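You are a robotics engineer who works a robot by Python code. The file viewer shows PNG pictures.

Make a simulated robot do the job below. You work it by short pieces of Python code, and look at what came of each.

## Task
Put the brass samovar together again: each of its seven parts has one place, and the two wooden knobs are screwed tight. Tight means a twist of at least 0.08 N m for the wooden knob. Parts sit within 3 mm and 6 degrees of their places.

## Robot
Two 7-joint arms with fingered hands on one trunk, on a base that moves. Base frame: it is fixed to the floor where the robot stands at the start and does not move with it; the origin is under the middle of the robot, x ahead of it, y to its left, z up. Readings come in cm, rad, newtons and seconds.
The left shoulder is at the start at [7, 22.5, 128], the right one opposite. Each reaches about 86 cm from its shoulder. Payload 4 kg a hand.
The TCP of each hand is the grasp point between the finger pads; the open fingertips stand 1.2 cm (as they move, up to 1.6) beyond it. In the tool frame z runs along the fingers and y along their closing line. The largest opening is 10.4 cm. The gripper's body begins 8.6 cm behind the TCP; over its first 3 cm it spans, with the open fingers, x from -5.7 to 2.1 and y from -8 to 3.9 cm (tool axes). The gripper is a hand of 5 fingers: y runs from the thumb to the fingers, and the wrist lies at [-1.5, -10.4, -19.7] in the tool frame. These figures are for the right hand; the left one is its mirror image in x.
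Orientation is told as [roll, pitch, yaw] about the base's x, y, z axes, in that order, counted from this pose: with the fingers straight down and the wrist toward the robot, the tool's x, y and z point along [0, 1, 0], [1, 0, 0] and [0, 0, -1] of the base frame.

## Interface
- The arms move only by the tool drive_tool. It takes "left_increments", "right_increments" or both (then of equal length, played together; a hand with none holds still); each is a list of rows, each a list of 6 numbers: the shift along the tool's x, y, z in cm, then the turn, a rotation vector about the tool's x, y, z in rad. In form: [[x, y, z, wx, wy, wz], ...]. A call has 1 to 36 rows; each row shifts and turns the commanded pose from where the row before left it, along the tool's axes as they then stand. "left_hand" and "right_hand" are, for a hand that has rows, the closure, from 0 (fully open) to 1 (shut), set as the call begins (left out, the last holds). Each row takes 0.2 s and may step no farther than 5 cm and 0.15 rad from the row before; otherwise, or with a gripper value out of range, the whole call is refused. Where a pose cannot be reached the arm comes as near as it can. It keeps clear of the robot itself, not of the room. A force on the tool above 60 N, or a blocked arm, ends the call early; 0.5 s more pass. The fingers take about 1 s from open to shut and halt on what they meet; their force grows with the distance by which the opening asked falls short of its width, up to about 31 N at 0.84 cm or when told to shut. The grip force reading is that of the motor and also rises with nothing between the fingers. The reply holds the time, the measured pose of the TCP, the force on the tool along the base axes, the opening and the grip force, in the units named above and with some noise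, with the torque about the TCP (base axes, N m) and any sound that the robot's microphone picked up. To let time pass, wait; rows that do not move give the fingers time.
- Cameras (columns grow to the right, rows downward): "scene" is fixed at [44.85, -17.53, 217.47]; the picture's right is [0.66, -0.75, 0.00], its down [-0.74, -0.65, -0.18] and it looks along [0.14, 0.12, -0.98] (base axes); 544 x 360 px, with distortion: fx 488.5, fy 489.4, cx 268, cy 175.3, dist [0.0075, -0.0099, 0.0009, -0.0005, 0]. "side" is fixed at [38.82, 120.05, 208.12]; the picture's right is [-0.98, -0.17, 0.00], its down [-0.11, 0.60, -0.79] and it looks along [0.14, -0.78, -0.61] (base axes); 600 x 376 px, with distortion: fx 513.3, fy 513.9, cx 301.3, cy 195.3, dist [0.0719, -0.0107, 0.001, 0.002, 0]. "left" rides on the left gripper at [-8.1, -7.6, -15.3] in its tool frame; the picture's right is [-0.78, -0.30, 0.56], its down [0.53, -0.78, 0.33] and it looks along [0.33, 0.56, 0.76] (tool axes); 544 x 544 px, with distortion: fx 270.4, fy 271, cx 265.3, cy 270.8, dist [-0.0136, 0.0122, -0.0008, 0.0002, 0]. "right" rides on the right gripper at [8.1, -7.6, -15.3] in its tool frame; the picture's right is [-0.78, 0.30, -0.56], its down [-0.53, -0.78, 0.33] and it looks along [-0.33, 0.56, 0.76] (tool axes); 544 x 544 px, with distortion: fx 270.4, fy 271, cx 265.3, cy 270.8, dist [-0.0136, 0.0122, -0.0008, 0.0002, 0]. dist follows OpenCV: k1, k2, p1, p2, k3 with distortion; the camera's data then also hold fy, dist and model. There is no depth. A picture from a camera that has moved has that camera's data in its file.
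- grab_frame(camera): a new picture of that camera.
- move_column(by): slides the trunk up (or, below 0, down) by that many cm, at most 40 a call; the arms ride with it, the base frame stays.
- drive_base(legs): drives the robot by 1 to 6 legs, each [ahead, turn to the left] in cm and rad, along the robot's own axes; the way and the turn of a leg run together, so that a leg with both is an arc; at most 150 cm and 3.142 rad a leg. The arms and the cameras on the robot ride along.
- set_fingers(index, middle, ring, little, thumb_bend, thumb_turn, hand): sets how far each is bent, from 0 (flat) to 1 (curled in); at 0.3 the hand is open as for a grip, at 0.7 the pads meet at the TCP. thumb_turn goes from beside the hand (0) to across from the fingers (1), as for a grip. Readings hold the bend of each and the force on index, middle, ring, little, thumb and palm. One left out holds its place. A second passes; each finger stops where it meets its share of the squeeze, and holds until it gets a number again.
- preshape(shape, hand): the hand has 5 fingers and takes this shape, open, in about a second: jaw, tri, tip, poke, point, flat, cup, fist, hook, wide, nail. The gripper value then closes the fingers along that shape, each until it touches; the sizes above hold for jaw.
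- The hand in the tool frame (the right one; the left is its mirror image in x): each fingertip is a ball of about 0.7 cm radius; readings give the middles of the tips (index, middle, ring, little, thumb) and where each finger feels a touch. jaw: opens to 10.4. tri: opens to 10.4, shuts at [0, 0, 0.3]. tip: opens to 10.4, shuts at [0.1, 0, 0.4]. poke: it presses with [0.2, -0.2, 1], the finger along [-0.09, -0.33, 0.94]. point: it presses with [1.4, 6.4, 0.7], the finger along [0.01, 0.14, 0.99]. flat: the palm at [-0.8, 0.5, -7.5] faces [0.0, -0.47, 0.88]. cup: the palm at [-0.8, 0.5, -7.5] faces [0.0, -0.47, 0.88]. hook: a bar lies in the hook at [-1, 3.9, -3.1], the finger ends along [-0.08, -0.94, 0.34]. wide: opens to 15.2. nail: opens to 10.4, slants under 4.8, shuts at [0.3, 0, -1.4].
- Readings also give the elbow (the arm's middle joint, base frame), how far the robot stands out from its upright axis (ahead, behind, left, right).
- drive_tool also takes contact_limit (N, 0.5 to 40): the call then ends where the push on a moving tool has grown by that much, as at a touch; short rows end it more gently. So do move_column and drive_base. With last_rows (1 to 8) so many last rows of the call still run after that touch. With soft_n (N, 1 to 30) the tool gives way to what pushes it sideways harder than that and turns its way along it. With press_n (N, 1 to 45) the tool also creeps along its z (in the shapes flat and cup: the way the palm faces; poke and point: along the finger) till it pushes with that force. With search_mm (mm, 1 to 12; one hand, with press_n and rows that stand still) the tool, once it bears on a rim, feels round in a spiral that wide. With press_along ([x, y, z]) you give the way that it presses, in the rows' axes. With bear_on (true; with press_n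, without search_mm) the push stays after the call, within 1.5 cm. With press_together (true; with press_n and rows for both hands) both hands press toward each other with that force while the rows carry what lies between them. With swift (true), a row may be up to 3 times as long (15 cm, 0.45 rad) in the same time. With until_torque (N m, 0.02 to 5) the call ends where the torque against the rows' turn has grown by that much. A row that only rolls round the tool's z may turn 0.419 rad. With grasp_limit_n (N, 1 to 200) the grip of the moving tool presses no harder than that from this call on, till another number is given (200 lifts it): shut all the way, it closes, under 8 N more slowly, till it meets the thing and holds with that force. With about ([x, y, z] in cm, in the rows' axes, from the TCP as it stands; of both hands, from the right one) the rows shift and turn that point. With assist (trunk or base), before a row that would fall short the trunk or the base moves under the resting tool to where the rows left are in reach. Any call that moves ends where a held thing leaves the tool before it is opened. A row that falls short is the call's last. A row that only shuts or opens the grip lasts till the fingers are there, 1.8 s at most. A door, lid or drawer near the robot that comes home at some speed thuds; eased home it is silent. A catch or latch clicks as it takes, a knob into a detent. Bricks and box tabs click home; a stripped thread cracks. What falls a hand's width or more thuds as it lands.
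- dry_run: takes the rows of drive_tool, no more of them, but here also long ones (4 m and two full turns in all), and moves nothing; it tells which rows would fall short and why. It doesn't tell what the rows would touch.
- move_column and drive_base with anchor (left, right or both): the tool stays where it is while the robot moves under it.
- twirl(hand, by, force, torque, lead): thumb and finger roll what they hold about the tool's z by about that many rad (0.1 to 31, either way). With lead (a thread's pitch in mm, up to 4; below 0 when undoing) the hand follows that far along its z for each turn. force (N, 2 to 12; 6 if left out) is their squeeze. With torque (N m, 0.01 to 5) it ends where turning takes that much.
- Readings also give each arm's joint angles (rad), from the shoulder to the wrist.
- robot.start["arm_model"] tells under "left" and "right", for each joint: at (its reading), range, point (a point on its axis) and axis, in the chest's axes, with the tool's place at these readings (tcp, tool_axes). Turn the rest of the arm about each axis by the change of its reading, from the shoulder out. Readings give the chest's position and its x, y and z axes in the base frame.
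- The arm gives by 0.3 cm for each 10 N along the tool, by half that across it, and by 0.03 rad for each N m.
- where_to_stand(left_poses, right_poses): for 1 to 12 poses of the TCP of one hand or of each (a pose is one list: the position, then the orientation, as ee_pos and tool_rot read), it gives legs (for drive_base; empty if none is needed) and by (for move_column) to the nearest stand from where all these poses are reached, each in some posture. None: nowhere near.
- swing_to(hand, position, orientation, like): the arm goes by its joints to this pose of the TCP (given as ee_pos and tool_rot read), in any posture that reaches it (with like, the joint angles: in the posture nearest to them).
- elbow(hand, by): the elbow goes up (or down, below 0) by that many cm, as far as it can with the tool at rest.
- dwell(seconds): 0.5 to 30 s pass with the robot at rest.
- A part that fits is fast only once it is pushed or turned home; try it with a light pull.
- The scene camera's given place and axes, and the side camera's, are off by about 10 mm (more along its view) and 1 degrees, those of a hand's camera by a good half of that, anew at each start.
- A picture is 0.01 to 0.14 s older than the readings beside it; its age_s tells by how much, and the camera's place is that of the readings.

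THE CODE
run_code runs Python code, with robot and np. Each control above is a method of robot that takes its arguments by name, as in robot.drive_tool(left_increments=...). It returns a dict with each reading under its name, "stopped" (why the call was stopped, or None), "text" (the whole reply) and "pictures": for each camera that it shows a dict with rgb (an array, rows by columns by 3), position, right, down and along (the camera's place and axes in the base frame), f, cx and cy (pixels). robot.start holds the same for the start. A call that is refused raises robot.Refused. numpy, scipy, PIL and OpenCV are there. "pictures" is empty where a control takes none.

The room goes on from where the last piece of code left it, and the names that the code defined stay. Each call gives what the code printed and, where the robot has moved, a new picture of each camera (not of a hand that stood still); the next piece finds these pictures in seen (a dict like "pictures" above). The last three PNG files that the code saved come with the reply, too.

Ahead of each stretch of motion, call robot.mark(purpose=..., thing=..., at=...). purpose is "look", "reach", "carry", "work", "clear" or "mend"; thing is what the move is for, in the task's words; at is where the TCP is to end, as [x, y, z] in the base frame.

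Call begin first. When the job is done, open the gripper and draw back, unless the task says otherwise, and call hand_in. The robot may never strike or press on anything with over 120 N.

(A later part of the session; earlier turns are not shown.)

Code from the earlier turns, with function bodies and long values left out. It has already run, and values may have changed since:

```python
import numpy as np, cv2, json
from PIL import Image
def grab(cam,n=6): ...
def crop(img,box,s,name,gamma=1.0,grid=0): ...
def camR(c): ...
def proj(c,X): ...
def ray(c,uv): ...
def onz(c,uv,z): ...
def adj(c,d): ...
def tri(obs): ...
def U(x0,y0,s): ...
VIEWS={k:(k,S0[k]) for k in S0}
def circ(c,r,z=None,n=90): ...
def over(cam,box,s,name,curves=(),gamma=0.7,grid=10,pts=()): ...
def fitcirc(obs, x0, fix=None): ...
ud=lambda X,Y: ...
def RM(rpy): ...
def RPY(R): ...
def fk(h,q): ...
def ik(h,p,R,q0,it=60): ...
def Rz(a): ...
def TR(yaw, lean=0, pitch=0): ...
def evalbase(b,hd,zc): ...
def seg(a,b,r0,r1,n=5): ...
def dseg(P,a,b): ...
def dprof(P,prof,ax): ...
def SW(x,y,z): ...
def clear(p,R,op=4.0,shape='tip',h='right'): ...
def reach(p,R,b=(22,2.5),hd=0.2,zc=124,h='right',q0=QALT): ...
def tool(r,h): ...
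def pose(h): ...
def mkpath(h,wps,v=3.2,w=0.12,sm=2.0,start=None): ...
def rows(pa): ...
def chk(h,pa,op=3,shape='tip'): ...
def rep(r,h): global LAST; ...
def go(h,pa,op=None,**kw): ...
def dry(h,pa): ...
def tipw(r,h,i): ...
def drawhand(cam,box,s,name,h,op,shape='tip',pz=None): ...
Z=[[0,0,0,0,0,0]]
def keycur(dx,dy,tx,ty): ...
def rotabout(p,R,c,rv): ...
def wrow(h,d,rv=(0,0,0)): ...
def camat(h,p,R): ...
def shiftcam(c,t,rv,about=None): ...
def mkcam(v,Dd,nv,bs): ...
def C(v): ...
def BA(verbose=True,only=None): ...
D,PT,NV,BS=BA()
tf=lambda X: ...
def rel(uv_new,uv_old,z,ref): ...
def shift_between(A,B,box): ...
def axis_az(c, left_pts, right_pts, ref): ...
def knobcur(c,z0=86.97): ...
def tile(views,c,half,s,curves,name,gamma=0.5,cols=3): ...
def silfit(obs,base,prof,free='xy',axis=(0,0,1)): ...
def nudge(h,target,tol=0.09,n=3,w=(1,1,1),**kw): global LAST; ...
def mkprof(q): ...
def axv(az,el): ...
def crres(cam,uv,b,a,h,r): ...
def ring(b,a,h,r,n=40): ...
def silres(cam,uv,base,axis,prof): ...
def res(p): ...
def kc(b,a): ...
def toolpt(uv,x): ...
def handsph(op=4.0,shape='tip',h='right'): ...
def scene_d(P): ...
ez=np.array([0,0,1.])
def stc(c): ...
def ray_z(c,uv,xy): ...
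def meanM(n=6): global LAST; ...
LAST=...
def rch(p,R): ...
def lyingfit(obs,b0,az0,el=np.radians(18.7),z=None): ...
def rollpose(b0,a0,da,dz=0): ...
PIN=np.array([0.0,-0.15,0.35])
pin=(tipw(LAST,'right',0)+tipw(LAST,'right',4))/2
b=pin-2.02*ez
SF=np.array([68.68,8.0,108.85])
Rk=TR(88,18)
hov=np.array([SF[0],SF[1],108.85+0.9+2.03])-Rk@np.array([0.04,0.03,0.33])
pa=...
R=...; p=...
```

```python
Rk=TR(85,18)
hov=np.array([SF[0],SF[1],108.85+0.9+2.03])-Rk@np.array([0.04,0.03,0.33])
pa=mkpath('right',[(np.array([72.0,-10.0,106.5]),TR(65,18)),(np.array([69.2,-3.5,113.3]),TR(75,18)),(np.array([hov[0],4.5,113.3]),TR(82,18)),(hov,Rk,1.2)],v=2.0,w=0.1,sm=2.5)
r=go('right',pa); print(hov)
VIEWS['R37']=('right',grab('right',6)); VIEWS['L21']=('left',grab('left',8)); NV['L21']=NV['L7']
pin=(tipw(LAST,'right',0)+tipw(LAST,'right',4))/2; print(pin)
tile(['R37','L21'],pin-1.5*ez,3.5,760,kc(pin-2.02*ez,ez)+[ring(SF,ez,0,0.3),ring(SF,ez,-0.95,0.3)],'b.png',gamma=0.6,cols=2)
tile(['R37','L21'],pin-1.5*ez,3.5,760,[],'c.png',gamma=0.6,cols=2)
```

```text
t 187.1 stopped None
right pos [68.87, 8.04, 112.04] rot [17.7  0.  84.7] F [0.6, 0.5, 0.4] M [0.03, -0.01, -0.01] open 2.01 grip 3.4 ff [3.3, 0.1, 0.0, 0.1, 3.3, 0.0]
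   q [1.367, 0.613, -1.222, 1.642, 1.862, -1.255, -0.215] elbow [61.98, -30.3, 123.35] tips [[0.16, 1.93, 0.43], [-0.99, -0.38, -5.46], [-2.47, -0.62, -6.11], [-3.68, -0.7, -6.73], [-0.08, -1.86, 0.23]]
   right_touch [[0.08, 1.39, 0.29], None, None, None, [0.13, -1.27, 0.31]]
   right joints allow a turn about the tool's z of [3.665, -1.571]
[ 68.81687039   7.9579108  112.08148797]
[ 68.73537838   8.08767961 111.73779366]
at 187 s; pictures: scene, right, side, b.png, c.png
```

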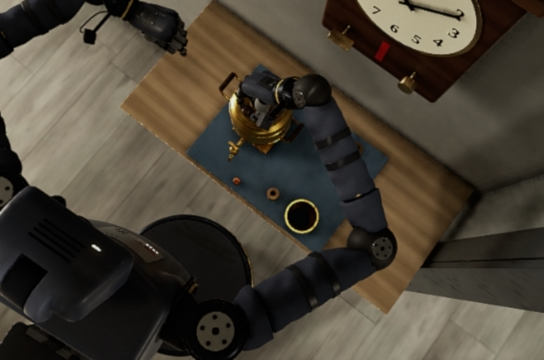

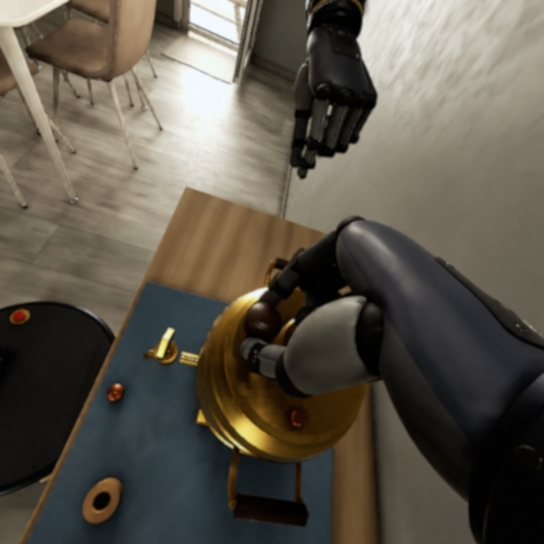

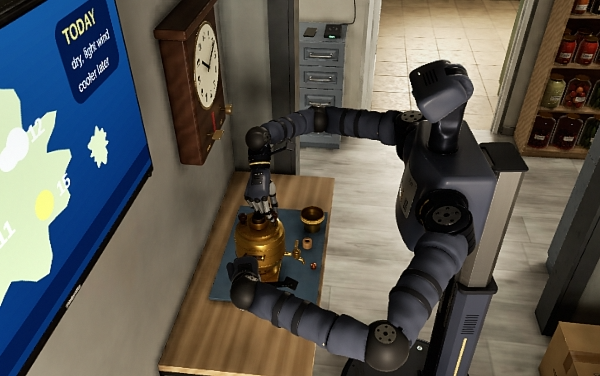

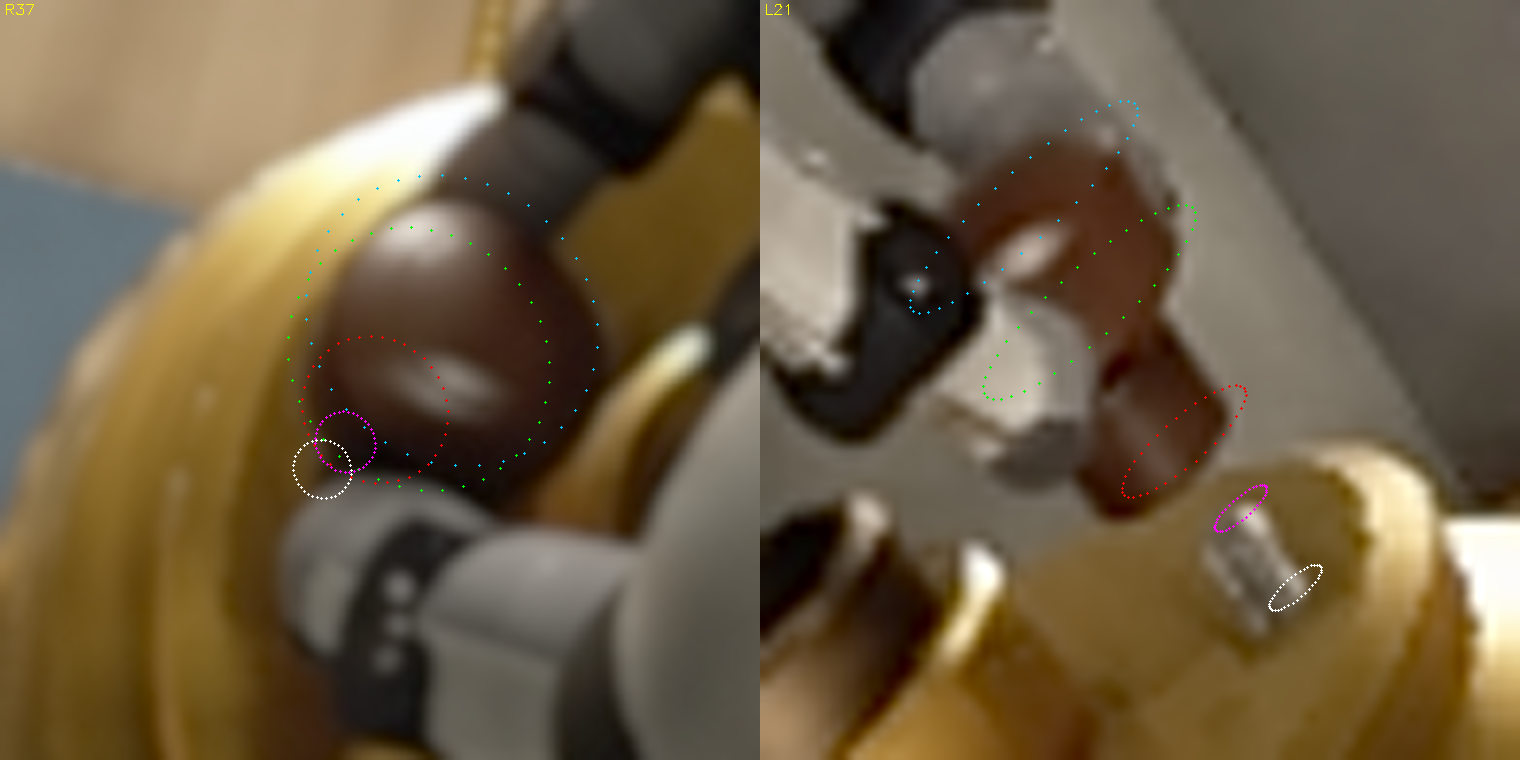

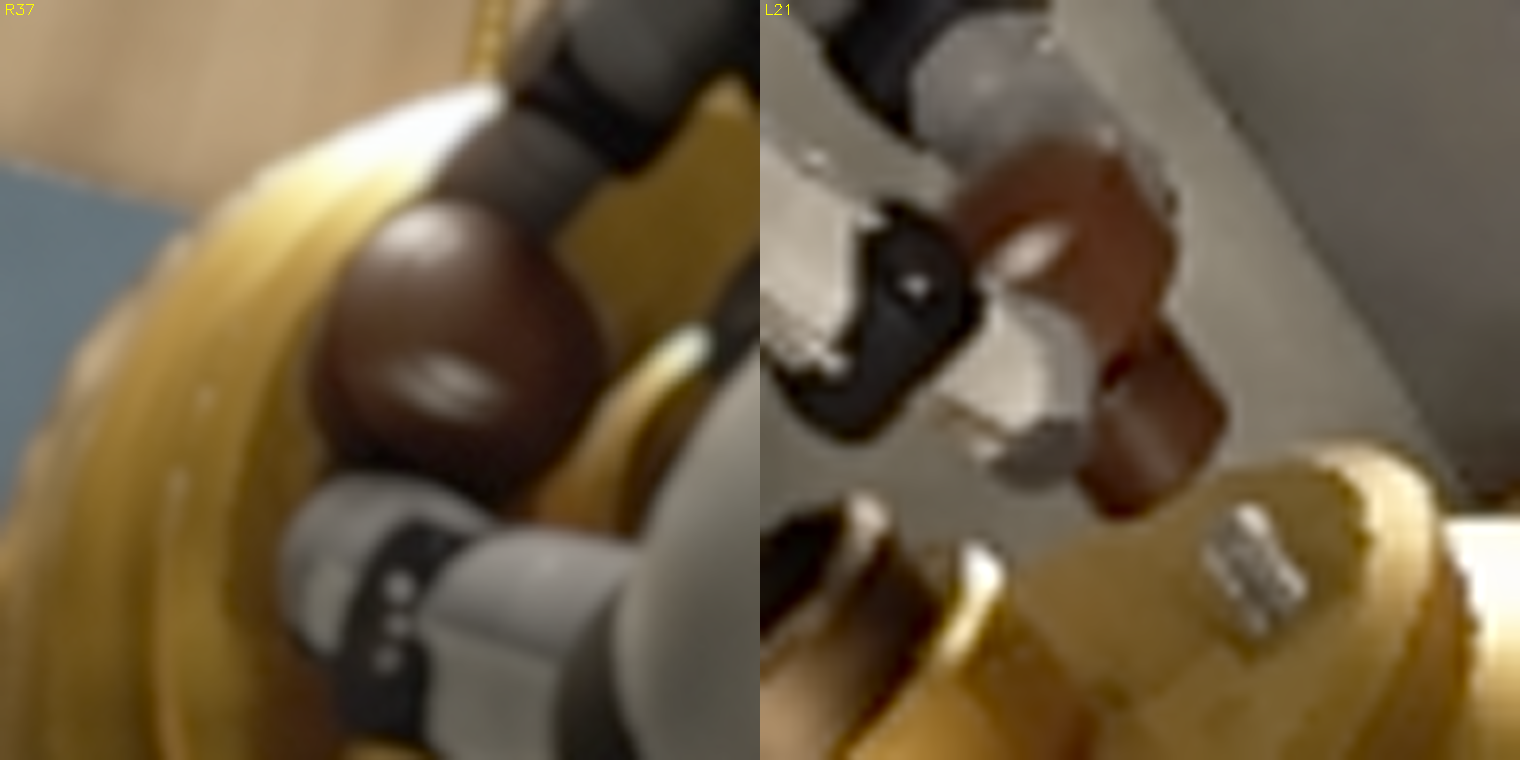

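```python
def rect(v,c0,half=3.0,s=760,name=None,gamma=0.6,u=None,w=None,step=0.5):
    c=C(v); c0=np.array(c0,float)
    d=c0-c['position']; 
    if u is None:
        u=np.array([d[1],-d[0],0.]); u/=np.linalg.norm(u)
    if w is None: w=ez
    g=np.linspace(-half,half,s); X,Y=np.meshgrid(g,-g)
    P=c0+X[...,None]*u+Y[...,None]*w
    uv=proj(c,P.reshape(-1,3)).reshape(s,s,2).astype(np.float32)
    a=cv2.remap(np.asarray(c['rgb']).astype(np.float32),uv[...,0],uv[...,1],cv2.INTER_CUBIC)
    a=np.clip(255*(np.clip(a,0,255)/255)**gamma,0,255).astype(np.uint8).copy()
    k=(s-1)/(2*half)
    for t in np.arange(-np.floor(half/step)*step,half+1e-6,step):
        q=int(round((t+half)*k))
        for t2 in np.arange(-np.floor(half/step)*step,half+1e-6,step):
            q2=int(round((t2+half)*k)); cv2.circle(a,(q,q2),2 if (abs(t)<1e-6 or abs(t2)<1e-6) else 1,(0,255,255),-1)
    print(v,'u',np.round(u,2),'px/cm',round(k,1),'elev',round(np.degrees(np.arcsin(-d[2]/np.linalg.norm(d))),1),'cam',c['position'].round(1))
    if name: Image.fromarray(a).save(name)
    return a
rect('L21',[68.75,8.0,110.0],3.0,900,'b.png');
c=C('R37'); print(c['position'])
# copper pin etc. from right camera
tile(['R37'],[73.5,8,107.9],9,900,[ring(np.array([73.55,8.0,107.4]),ez,0,6.35),ring(np.array([73.85,3.3,107.9]),ez,0.75,0.5),ring(np.array([73.55,8.02,109.75]),ez,0,2.55)],'c.png',gamma=0.6,cols=1)
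```

```text
L21 u [-0.95 -0.32  0.  ] px/cm 149.8 elev 16.4 cam [ 57.5  40.8 120.2]
[ 65.47722185   0.88426558 128.34483146]
at 187 s; pictures: b.png, c.png
```

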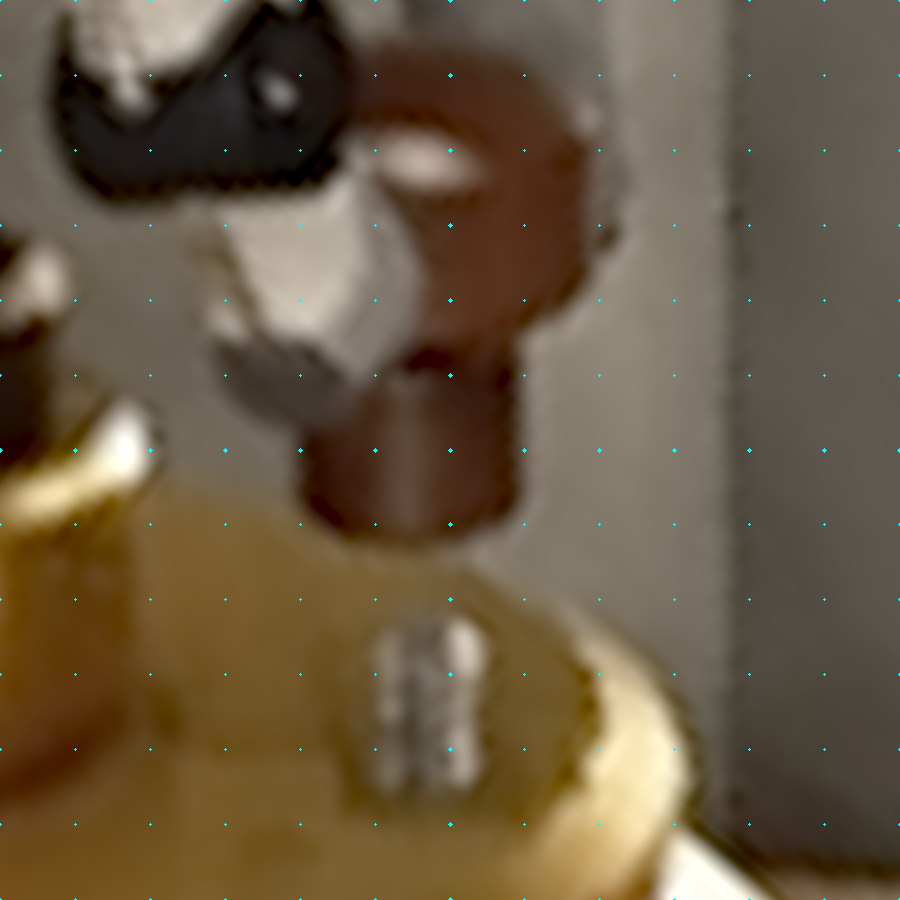

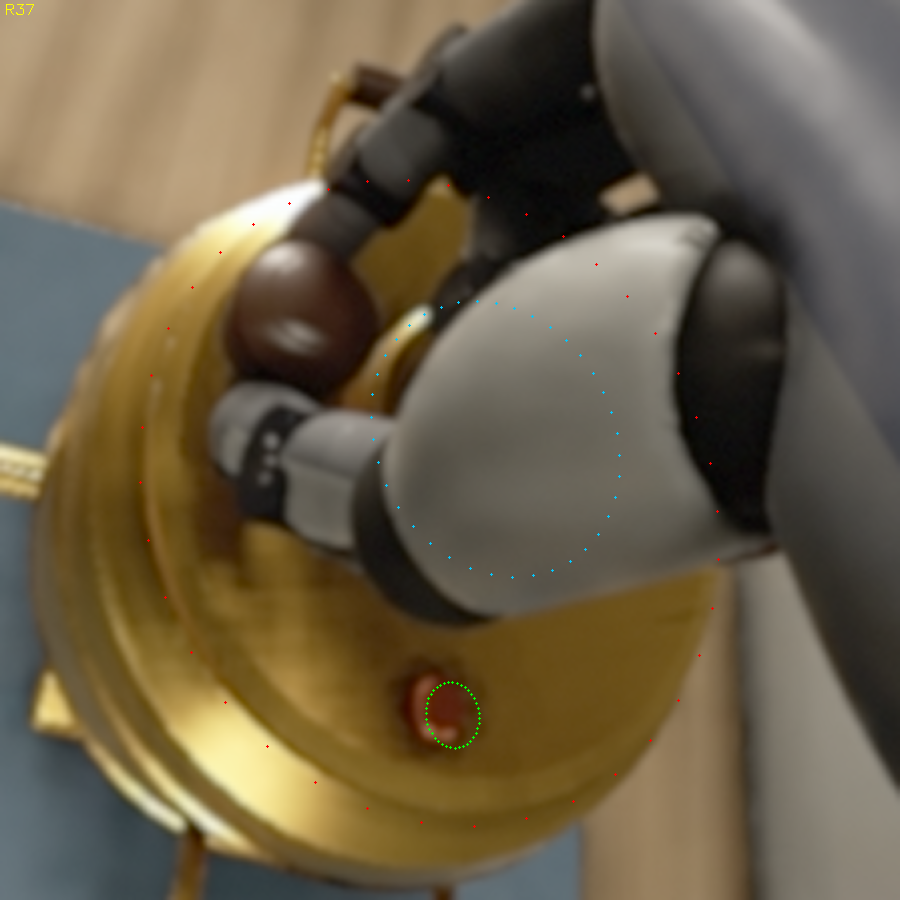

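```python
ex=np.array([1.,0,0]); ey=np.array([0,1.,0])
A=[rect('sc9',[68.7,8.0,108.6],2.0,500,None,0.8,u=-ey,w=ex),rect('sc9',[73.55,8.0,110.8],3.0,500,None,0.8,u=-ey,w=ex),rect('sc9',[73.75,3.3,108.5],2.0,500,None,0.8,u=-ey,w=ex)]
B=[rect('sc9',[78.35,8.2,110.2],2.0,500,None,0.8,u=-ey,w=ex),rect('R37',[73.75,3.3,108.65],2.0,500,None,0.8,u=-ey,w=ex),rect('R37',[68.74,8.09,112.0],2.0,500,None,0.6,u=-ey,w=ex)]
Image.fromarray(np.vstack([np.hstack(A),np.hstack(B)])).save('b.png')
rect('R37',[73.55,8.0,107.4],8.5,900,'c.png',0.7,u=-ey,w=ex,step=1.0);
```

```text
sc9 u [-0. -1. -0.] px/cm 124.8 elev 72.1 cam [ 45.4 -18.2 217.3]
sc9 u [-0. -1. -0.] px/cm 83.2 elev 70.1 cam [ 45.4 -18.2 217.3]
sc9 u [-0. -1. -0.] px/cm 124.8 elev 71.9 cam [ 45.4 -18.2 217.3]
sc9 u [-0. -1. -0.] px/cm 124.8 elev 68.4 cam [ 45.4 -18.2 217.3]
R37 u [-0. -1. -0.] px/cm 124.8 elev 66.4 cam [ 65.5   0.9 128.3]
R37 u [-0. -1. -0.] px/cm 124.8 elev 64.2 cam [ 65.5   0.9 128.3]
R37 u [-0. -1. -0.] px/cm 52.9 elev 62.8 cam [ 65.5   0.9 128.3]
at 187 s; pictures: b.png, c.png
```

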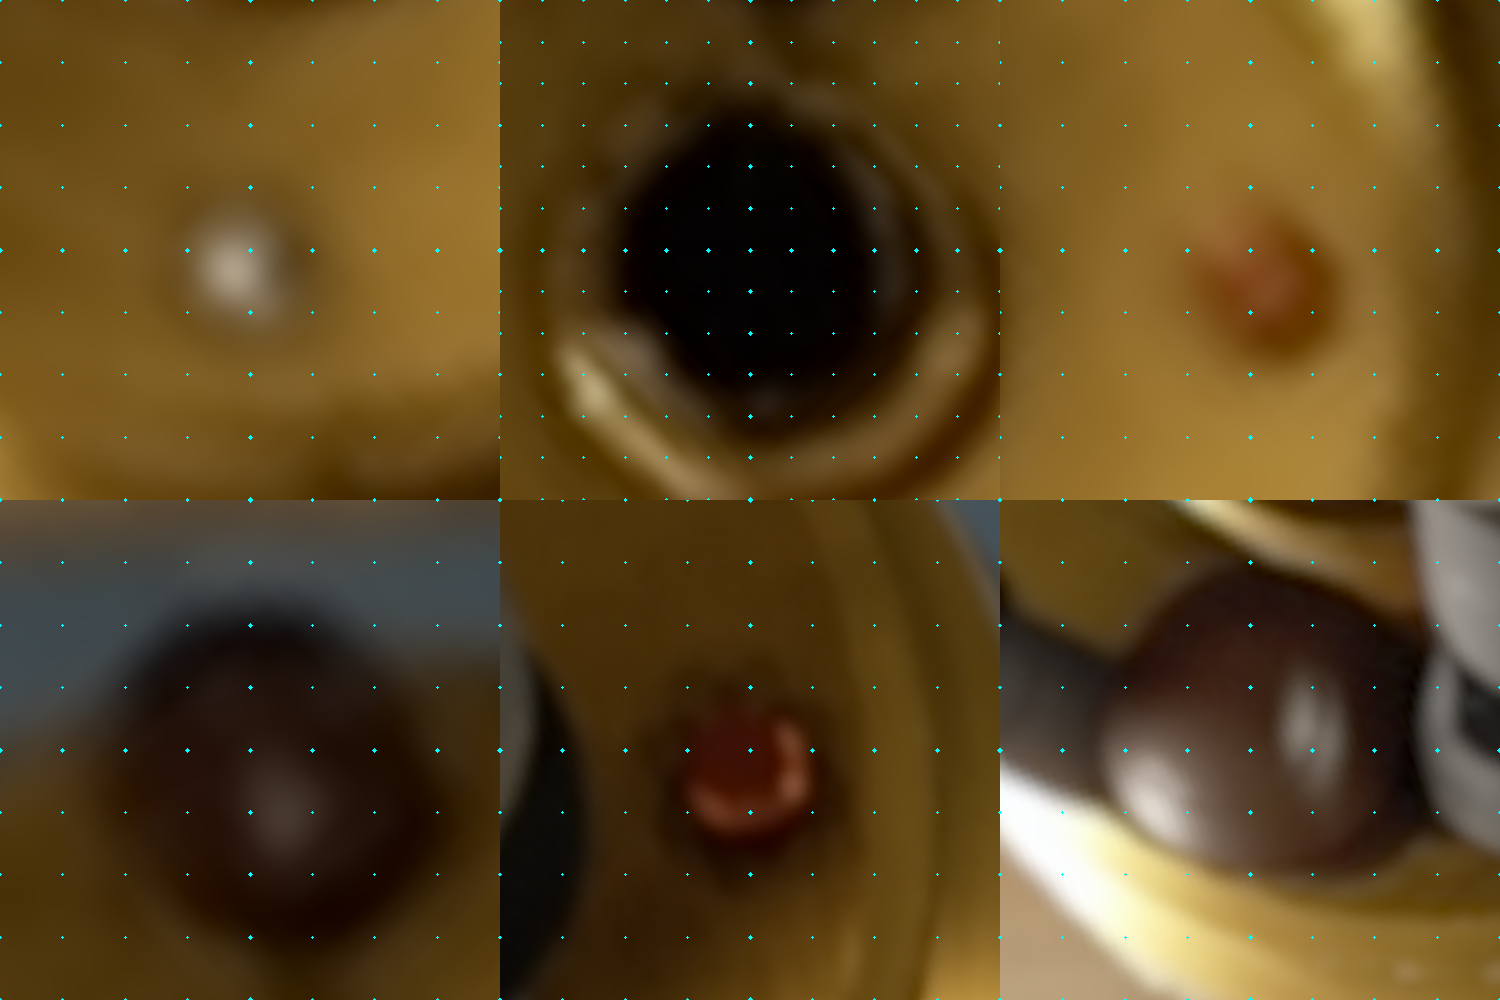

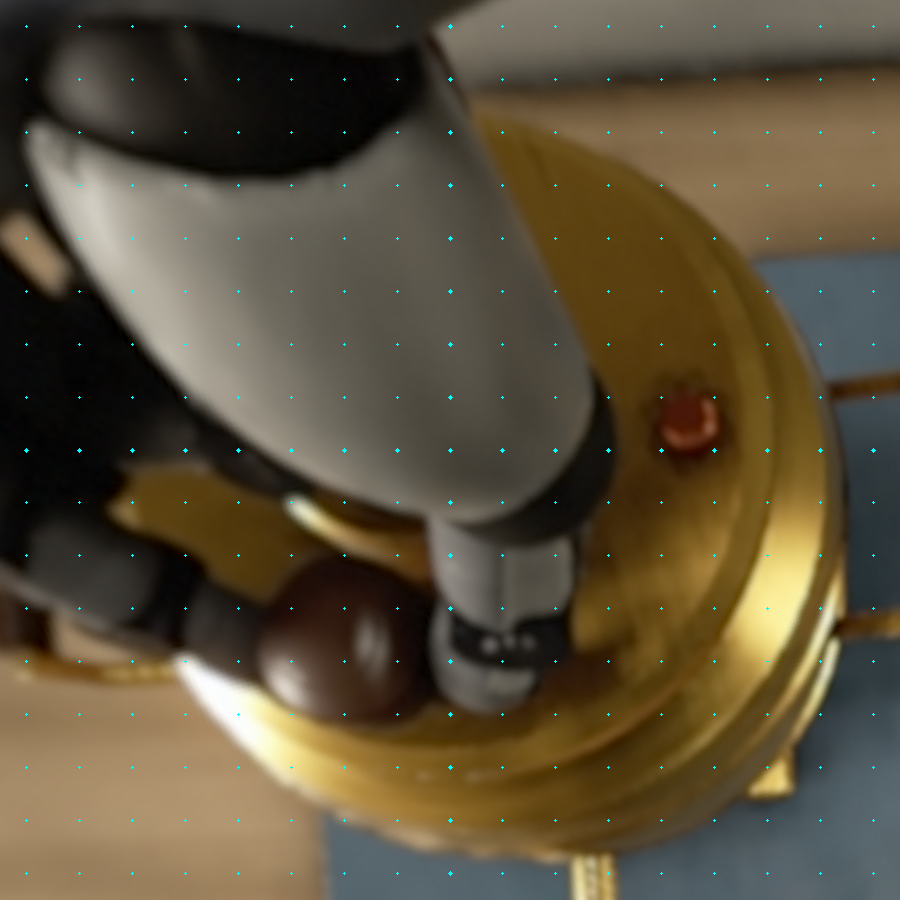

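```python
robot.mark(purpose="carry",thing="wooden knob",at=[68.75,8.06,110.45])
r=go('right',[wrow('right',[-0.08,0.01,-0.3]),wrow('right',[-0.06,0.01,-0.3])])
VIEWS['L22']=('left',grab('left',8)); NV['L22']=NV['L7']
rect('L22',[68.75,8.0,110.0],3.0,900,'b.png');
```

```text
t 188.0 stopped None
right pos [68.78, 7.92, 111.46] rot [17.6  0.  84.7] F [-0.2, -0.3, -0.5] M [-0.01, -0.04, 0.03] open 2.01 grip 3.2 ff [3.2, 0.1, 0.0, 0.1, 3.3, 0.0]
   q [1.356, 0.618, -1.225, 1.653, 1.854, -1.246, -0.215] elbow [62.05, -30.31, 122.89] tips [[0.16, 1.93, 0.43], [-0.99, -0.38, -5.46], [-2.47, -0.62, -6.11], [-3.68, -0.7, -6.73], [-0.08, -1.86, 0.23]]
   right_touch [[0.05, 1.3, 0.33], None, None, None, [-0.08, -1.2, 0.43]]
   right joints allow a turn about the tool's z of [3.665, -1.745]
L22 u [-0.95 -0.32  0.  ] px/cm 149.8 elev 16.4 cam [ 57.5  40.8 120.2]
at 188 s; pictures: scene, right, side, b.png
```

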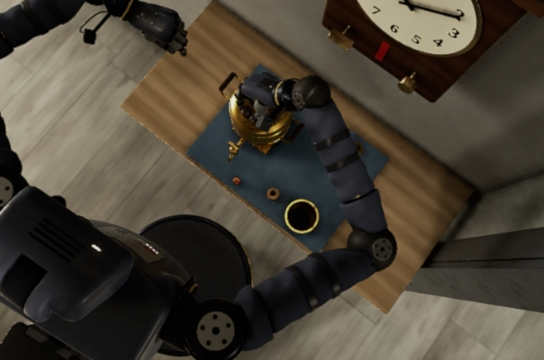

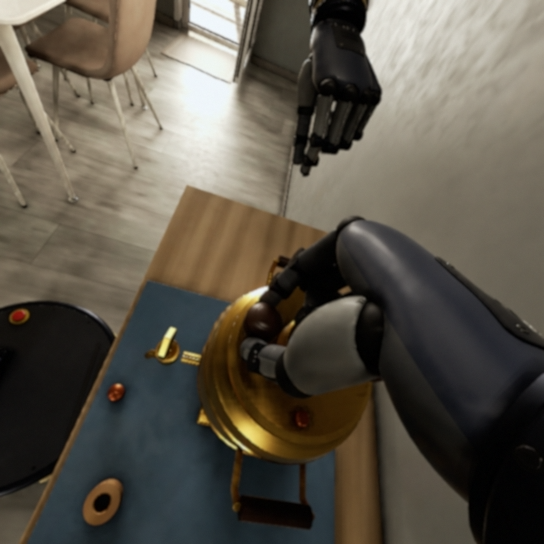

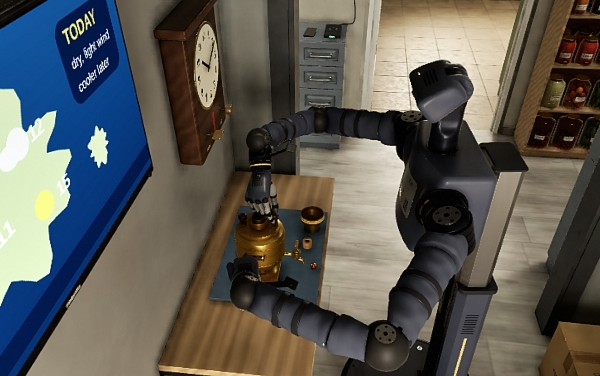

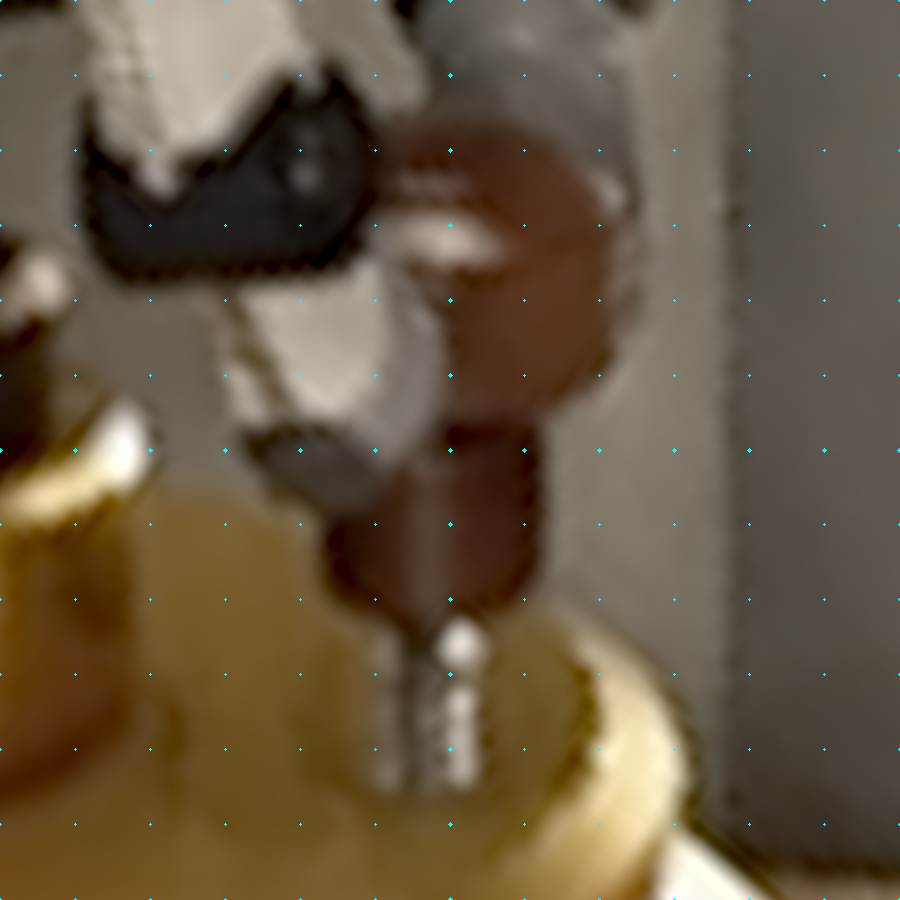

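```python
rw=[wrow('right',[-0.03,0.13,-0.08])]+[wrow('right',[0,0,-0.15])]*8
r=go('right',rw,contact_limit=2.5)
VIEWS['L23']=('left',grab('left',8)); NV['L23']=NV['L7']
rect('L23',[68.75,8.0,110.0],3.0,900,'b.png');
```

```text
t 190.3 stopped stopped in row 9 (right hand): the force on the tool changed by as much as was asked; the commanded pose now lies on the row's line, as far along as the tool got
right pos [68.82, 8.05, 110.47] rot [17.7  0.  84.7] F [-0.6, -0.2, 1.2] M [0.01, 0.01, -0.03] open 2.01 grip 3.8 ff [3.4, 0.0, 0.1, 0.0, 3.7, 0.1]
   q [1.337, 0.611, -1.23, 1.648, 1.84, -1.232, -0.223] elbow [61.79, -30.42, 122.22] tips [[0.08, 1.74, 0.42], [-0.99, -0.38, -5.46], [-2.47, -0.62, -6.11], [-3.68, -0.7, -6.73], [-0.08, -1.86, 0.23]]
   right_touch [[-0.03, 1.3, 0.44], None, None, None, [0.09, -1.22, 0.29]]
   right joints allow a turn about the tool's z of [3.665, -1.745]
   stopped in row 9 (right hand) the force on the tool changed by as much as was asked; the commanded pose now lies on the row's line, as far along as the tool got
L23 u [-0.95 -0.33  0.  ] px/cm 149.8 elev 16.4 cam [ 57.5  40.8 120.2]
at 190 s; pictures: scene, right, side, b.png
```

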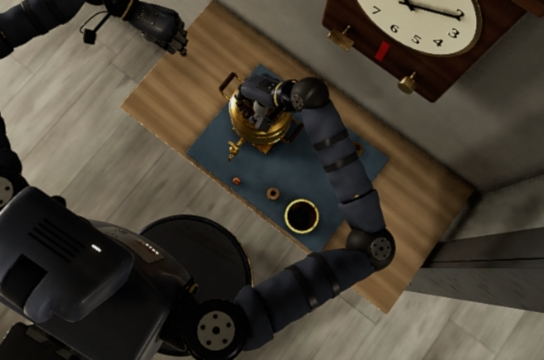

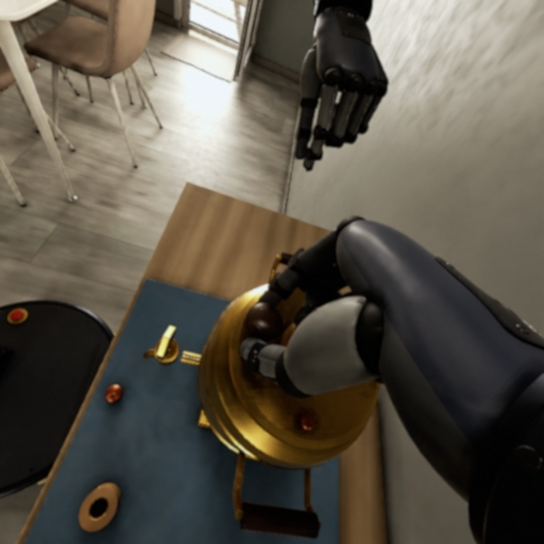

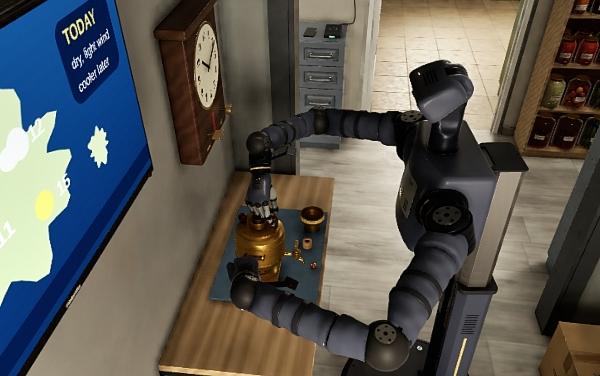

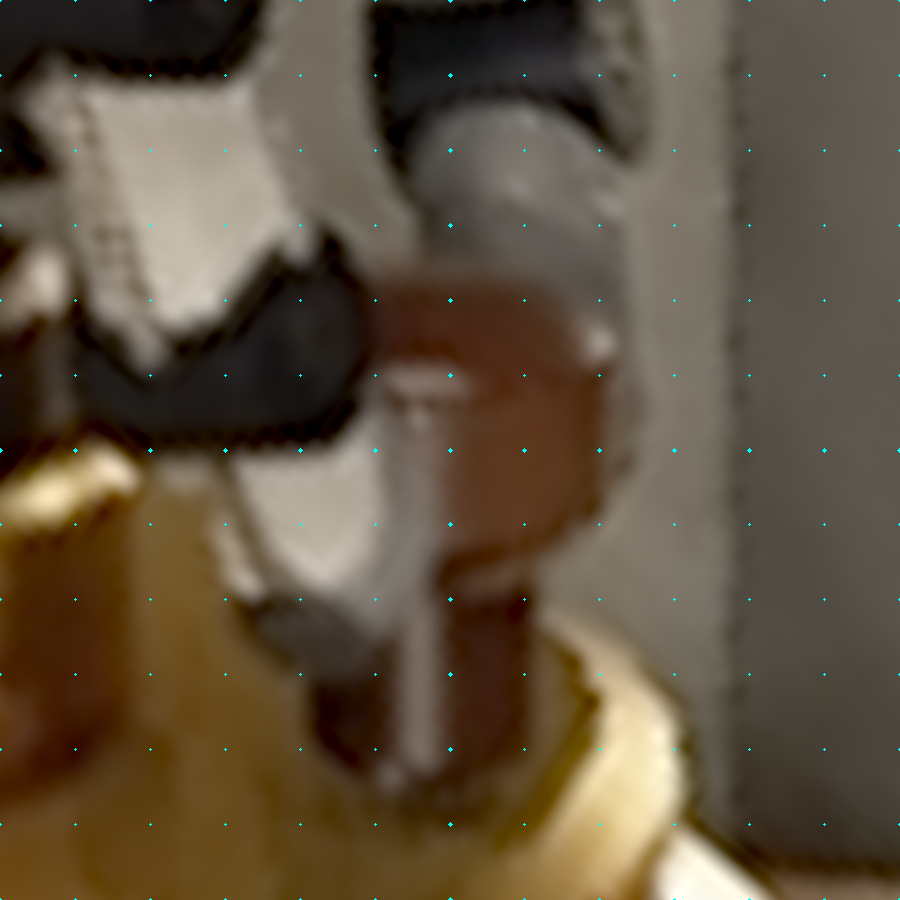

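```python
Rt=TR(100,0); KA=np.array([68.80,8.03,110.08])
tg=KA-Rt@np.array([0.05,-0.08,0.35])
pa=mkpath('right',[(tg,Rt)],v=1.0,w=0.09,sm=1.5)
pa=[pa[0]]+pa
chk('right',pa,3.5,'tip'); 
d=robot.dry_run(right_increments=rows(pa))['text']; print(d)
if 'every row is in reach' in d:
    robot.mark(purpose="work",thing="wooden knob",at=tg.round(1).tolist())
    r=go('right',pa,op=3.5); print(tg)
    VIEWS['L24']=('left',grab('left',8)); NV['L24']=NV['L7']; VIEWS['R38']=('right',grab('right',6))
    a=rect('L24',[68.75,8.0,110.0],3.0,760); b=rect('R38',[68.8,8.03,110.3],3.5,760,None,0.6,u=-ey,w=ex)
    Image.fromarray(np.hstack([a,b])).save('b.png')
    print(tipw(LAST,'right',0).round(2),tipw(LAST,'right',4).round(2))
```

```text
8 rows; clearance {'body': 1.1, 'handle': 8.3, 'tap': 12.6, 'wall': 17.5, 'clock': 5.5, 'door': 39.0, 'table': 22.4, 'crown': 24.2, 'cap': 31.8, 'key': 8.9, 'knobB': 2.8, 'stand': 23.5, 'vent': 23.0}
every row is in reach
right fingertips at the last pose, as now bent (base frame): [[68.4, 9.9, 110.0], [69.8, 7.9, 115.8], [71.4, 8.0, 116.5], [72.5, 8.1, 117.1], [69.1, 6.4, 110.1]]
t 193.2 stopped None
right pos [68.79, 8.1, 110.48] rot [1.000e-01 1.000e-01 1.004e+02] F [-0.2, 0.3, 0.2] M [-0.02, 0.03, -0.01] open 3.27 grip 0.1 ff [0.0, 0.0, 0.1, 0.0, 0.1, 0.0]
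   q [1.354, 0.611, -1.229, 1.756, 1.717, -1.234, -0.471] elbow [62.25, -30.16, 122.89] tips [[-0.06, 2.45, 0.45], [-0.95, -0.44, -4.81], [-2.42, -0.77, -5.6], [-3.54, -0.8, -6.23], [-0.01, -2.51, 0.35]]
   right joints allow a turn about the tool's z of [3.665, -2.618]
[ 68.83534853   8.11746703 110.43      ]
L24 u [-0.95 -0.32  0.  ] px/cm 126.5 elev 16.4 cam [ 57.5  40.8 120.2]
R38 u [-0. -1. -0.] px/cm 108.4 elev 54.9 cam [ 62.5  -0.4 125.3]
[ 68.4   10.52 110.03] [ 69.25   5.63 110.14]
at 193 s; pictures: scene, right, side, b.png
```

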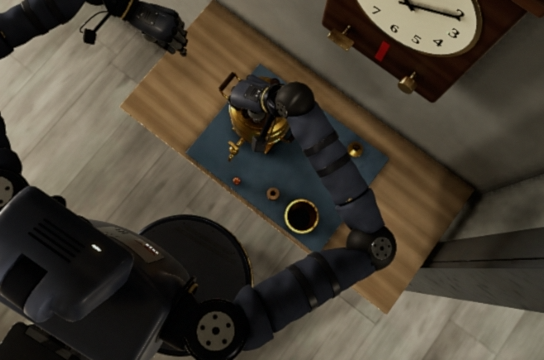

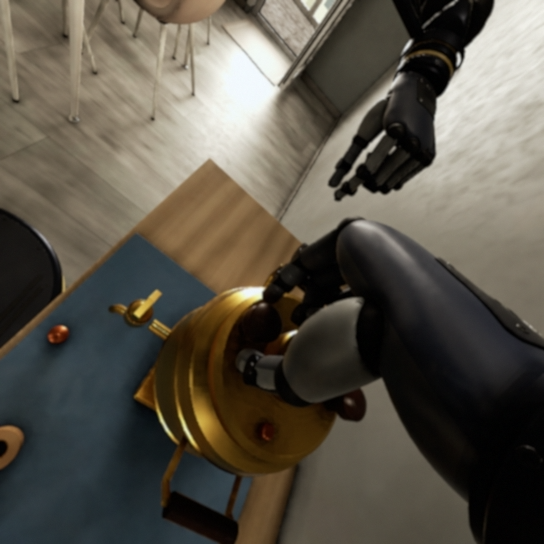

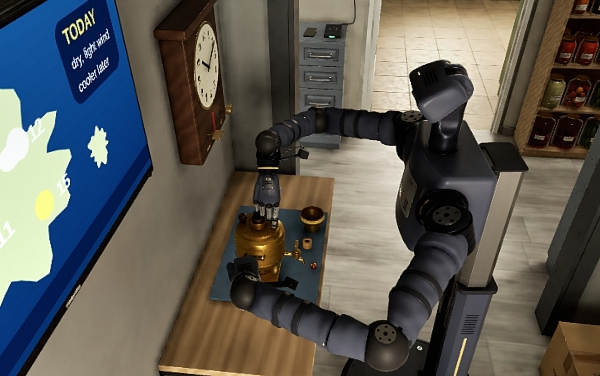

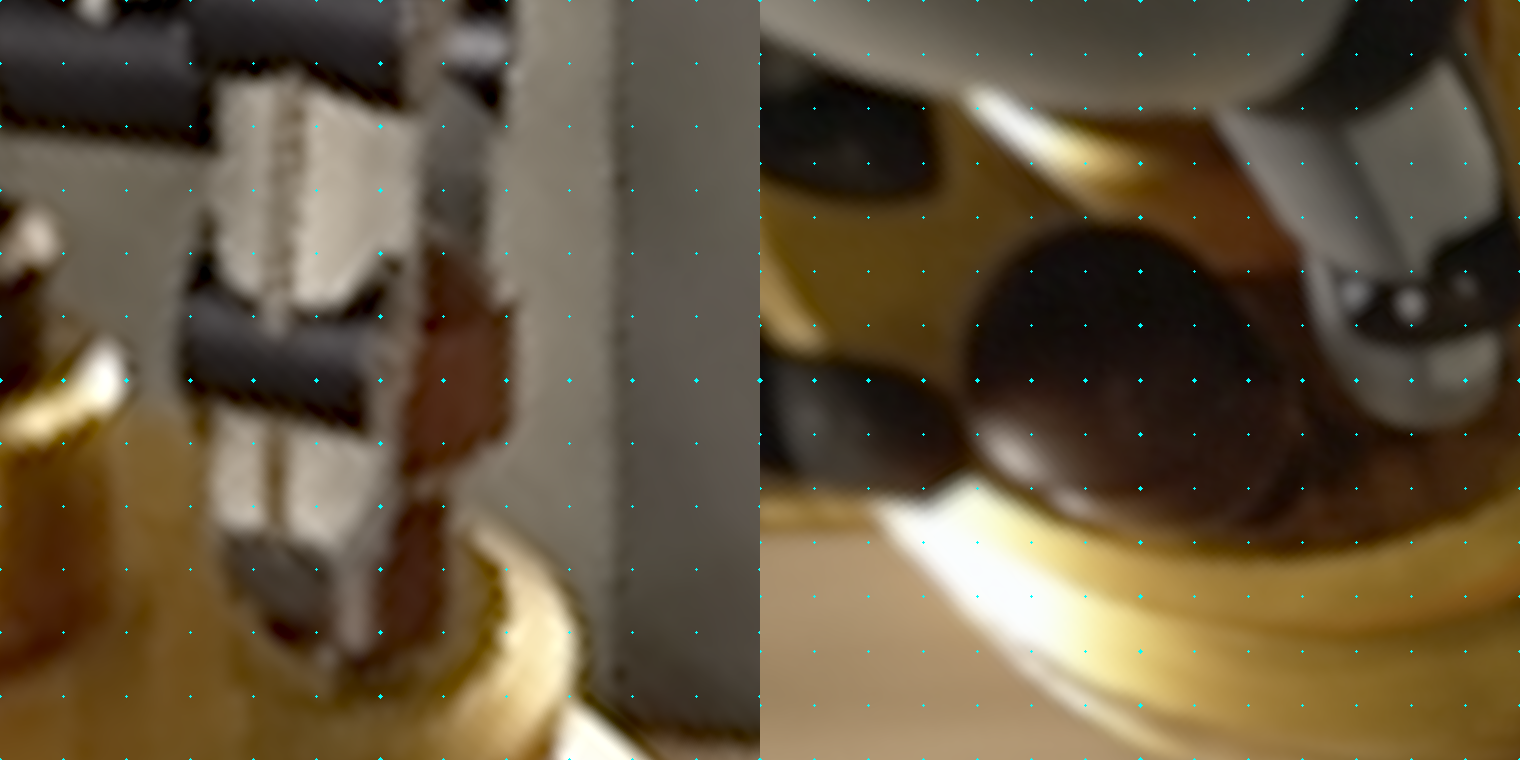

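```python
r=robot.twirl(hand='right',by=16,force=6,torque=0.04,lead=1.2); rep(r,'right'); print(r['text'][:600])
VIEWS['L25']=('left',grab('left',8)); NV['L25']=NV['L7']; VIEWS['R39']=('right',grab('right',6))
a=rect('L25',[68.75,8.0,110.0],3.0,760); b=rect('R39',[68.8,8.03,110.1],3.5,760,None,0.6,u=-ey,w=ex)
Image.fromarray(np.hstack([a,b])).save('b.png')
```

```text
t 233.5 stopped the twist at the wrist rose to the torque asked for
right pos [68.78, 8.16, 110.18] rot [ 1.000e-01 -1.000e-01  1.003e+02] F [-1.0, 0.8, 0.4] M [0.0, 0.0, -0.02] open 2.88 grip 0.1 ff [0.0, 0.0, 0.0, 0.0, 0.0, 0.1]
   q [1.351, 0.611, -1.229, 1.754, 1.716, -1.23, -0.471] elbow [62.04, -30.06, 123.11] tips [[-0.03, 2.25, 0.4], [-0.82, -0.32, -4.62], [-2.48, -0.62, -5.51], [-3.55, -0.76, -6.18], [0.14, -2.34, 0.26]]
   left_mean force [0.2, -0.19, 0.1]
   right_mean force [0.09, 0.19, 0.2]
   fingers rolled 13.945
   strokes 19
clock: 233.5
left_ee_pos: [69.59, 31.21, 108.14]
left_tool_rot: [-0.002, -0.348, -1.222]
left_wrist_force: [0.0, 0.0, -0.6]
left_mean force: [0.2, -0.19, 0.1]
left_moment: [0.02, 0.01, -0.01]
left_opening: 1.72
left_grip_force: 0.0
left_shape: tip
left_bend: [0.63, 0.93, 0.95, 0.96, 0.64, 1.0]
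left_finger forces: [0.0, 0.0, 0.1, 0.0, 0.1, 0.1]
left_fingertips: [[-0.05, 1.63, 0.36], [0.77, -0.31, -4.65], [2.48, -0.66, -5.53], [3.73, -0.84, -6.19], [0.01, -1.62, 0.32]]
left_joint angles: [1.278, 1.016, -1.314, 1.562, 2.29, -1.019, -1.152]
left_elbow: [35.49, 55.36, 123.41]
right_ee_pos: [68.78, 
L25 u [-0.95 -0.32  0.  ] px/cm 126.5 elev 16.4 cam [ 57.5  40.9 120.2]
R39 u [-0. -1. -0.] px/cm 108.4 elev 55.4 cam [ 62.6  -0.3 125.1]
at 234 s; pictures: scene, right, side, b.png
```

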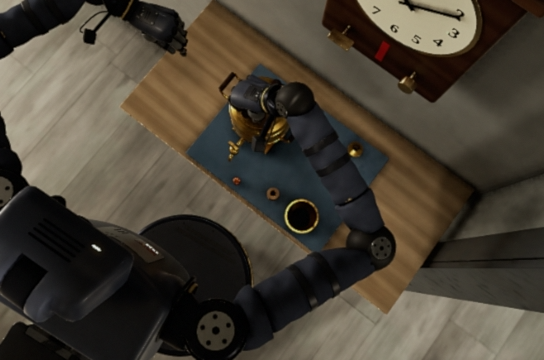

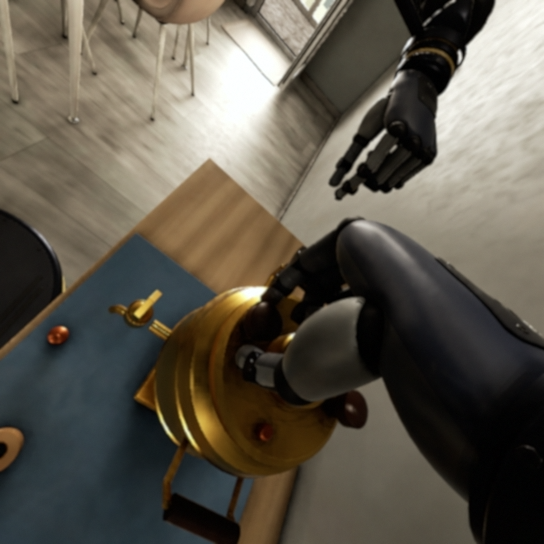

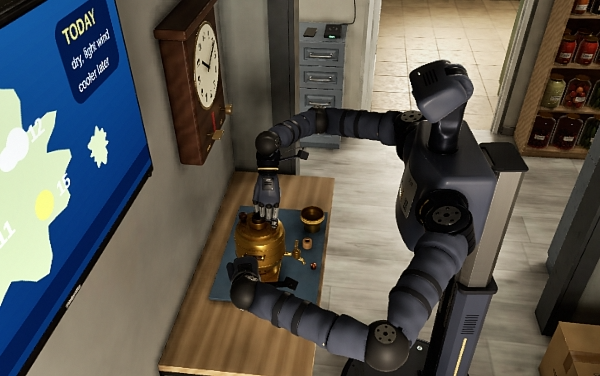

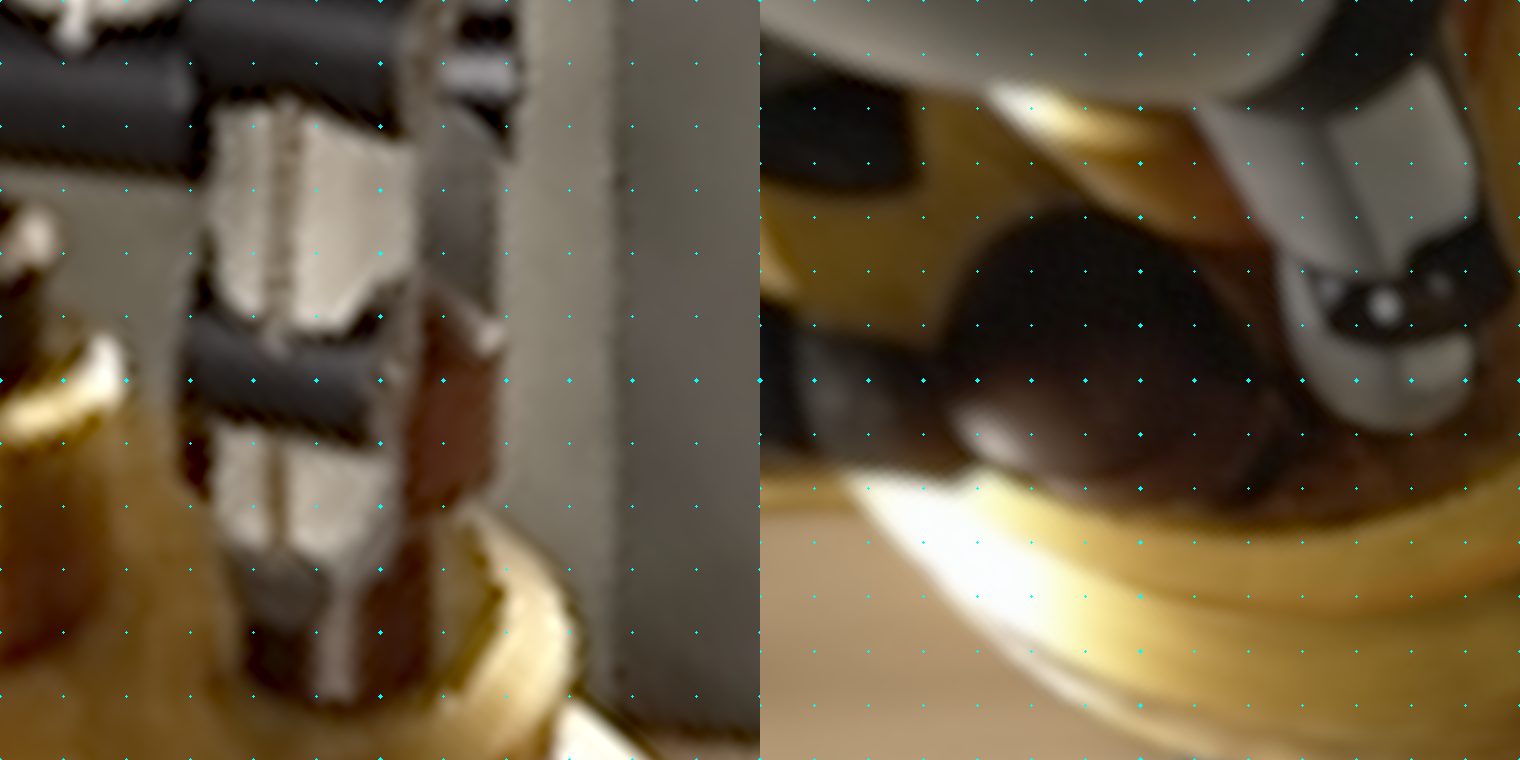

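```python
r=go('right',[wrow('right',[0.08,0.06,0])]+[Z[0] if isinstance(Z[0],list) else Z]*2,op=0,grasp_limit_n=18)
m0=np.array(r['right_moment']); 
if r['right_grip_force']>12 and 1.7<r['right_opening']<2.6:
    r=go('right',[[0,0,0,0,0,0.03]]*13,until_torque=0.12,about=[0.05,-0.08,0])
    Ms=[robot.grab_frame(camera='side')['right_moment'] for i in range(6)] if 'right_moment' in robot.grab_frame(camera='side') else None
    print(Ms, np.mean(Ms,0) if Ms else None)
```

```text
t 235.2 stopped None
right pos [68.88, 8.34, 110.19] rot [  0.2   0.  100.4] F [-0.9, -0.5, -0.7] M [0.06, 0.0, 0.03] open 2.06 grip 18.2 ff [16.2, 0.1, 0.1, 0.0, 15.6, 0.0]
   q [1.351, 0.607, -1.229, 1.751, 1.716, -1.23, -0.475] elbow [62.1, -30.04, 122.77] tips [[0.06, 1.78, 0.39], [-0.86, -0.39, -5.64], [-2.47, -0.69, -6.25], [-3.75, -0.63, -6.82], [-0.01, -1.63, 0.35]]
   left_mean force [0.35, 0.1, 0.03]
   right_mean force [-1.03, 0.26, 0.13]
   right_touch [[0.02, 1.39, 0.47], None, None, None, [0.05, -1.08, 0.31]]
   right joints allow a turn about the tool's z of [3.665, -2.618]
t 239.6 stopped stopped in row 9 (right hand): the torque grew by the amount asked; the commanded pose is now the measured one
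right pos [68.86, 8.39, 110.17] rot [ 0.3 -0.4 87. ] F [-1.6, 2.1, -0.3] M [0.02, 0.04, 0.09] open 2.05 grip 17.8 ff [18.2, 0.1, 0.0, 0.0, 16.6, 0.0]
   q [1.353, 0.649, -1.248, 1.852, 1.562, -1.155, -0.168] elbow [61.48, -31.53, 122.97] tips [[0.06, 1.78, 0.39], [-0.83, -0.27, -5.87], [-2.5, -0.49, -6.56], [-3.74, -0.54, -7.14], [-0.01, -1.63, 0.35]]
   right_touch [[-0.04, 1.45, 0.41], None, None, None, [0.0, -1.13, 0.26]]
   right joints allow a turn about the tool's z of [3.491, -2.793]
   stopped in row 9 (right hand) the torque grew by the amount asked; the commanded pose is now the measured one
None None
at 240 s; pictures: scene, right, side
```

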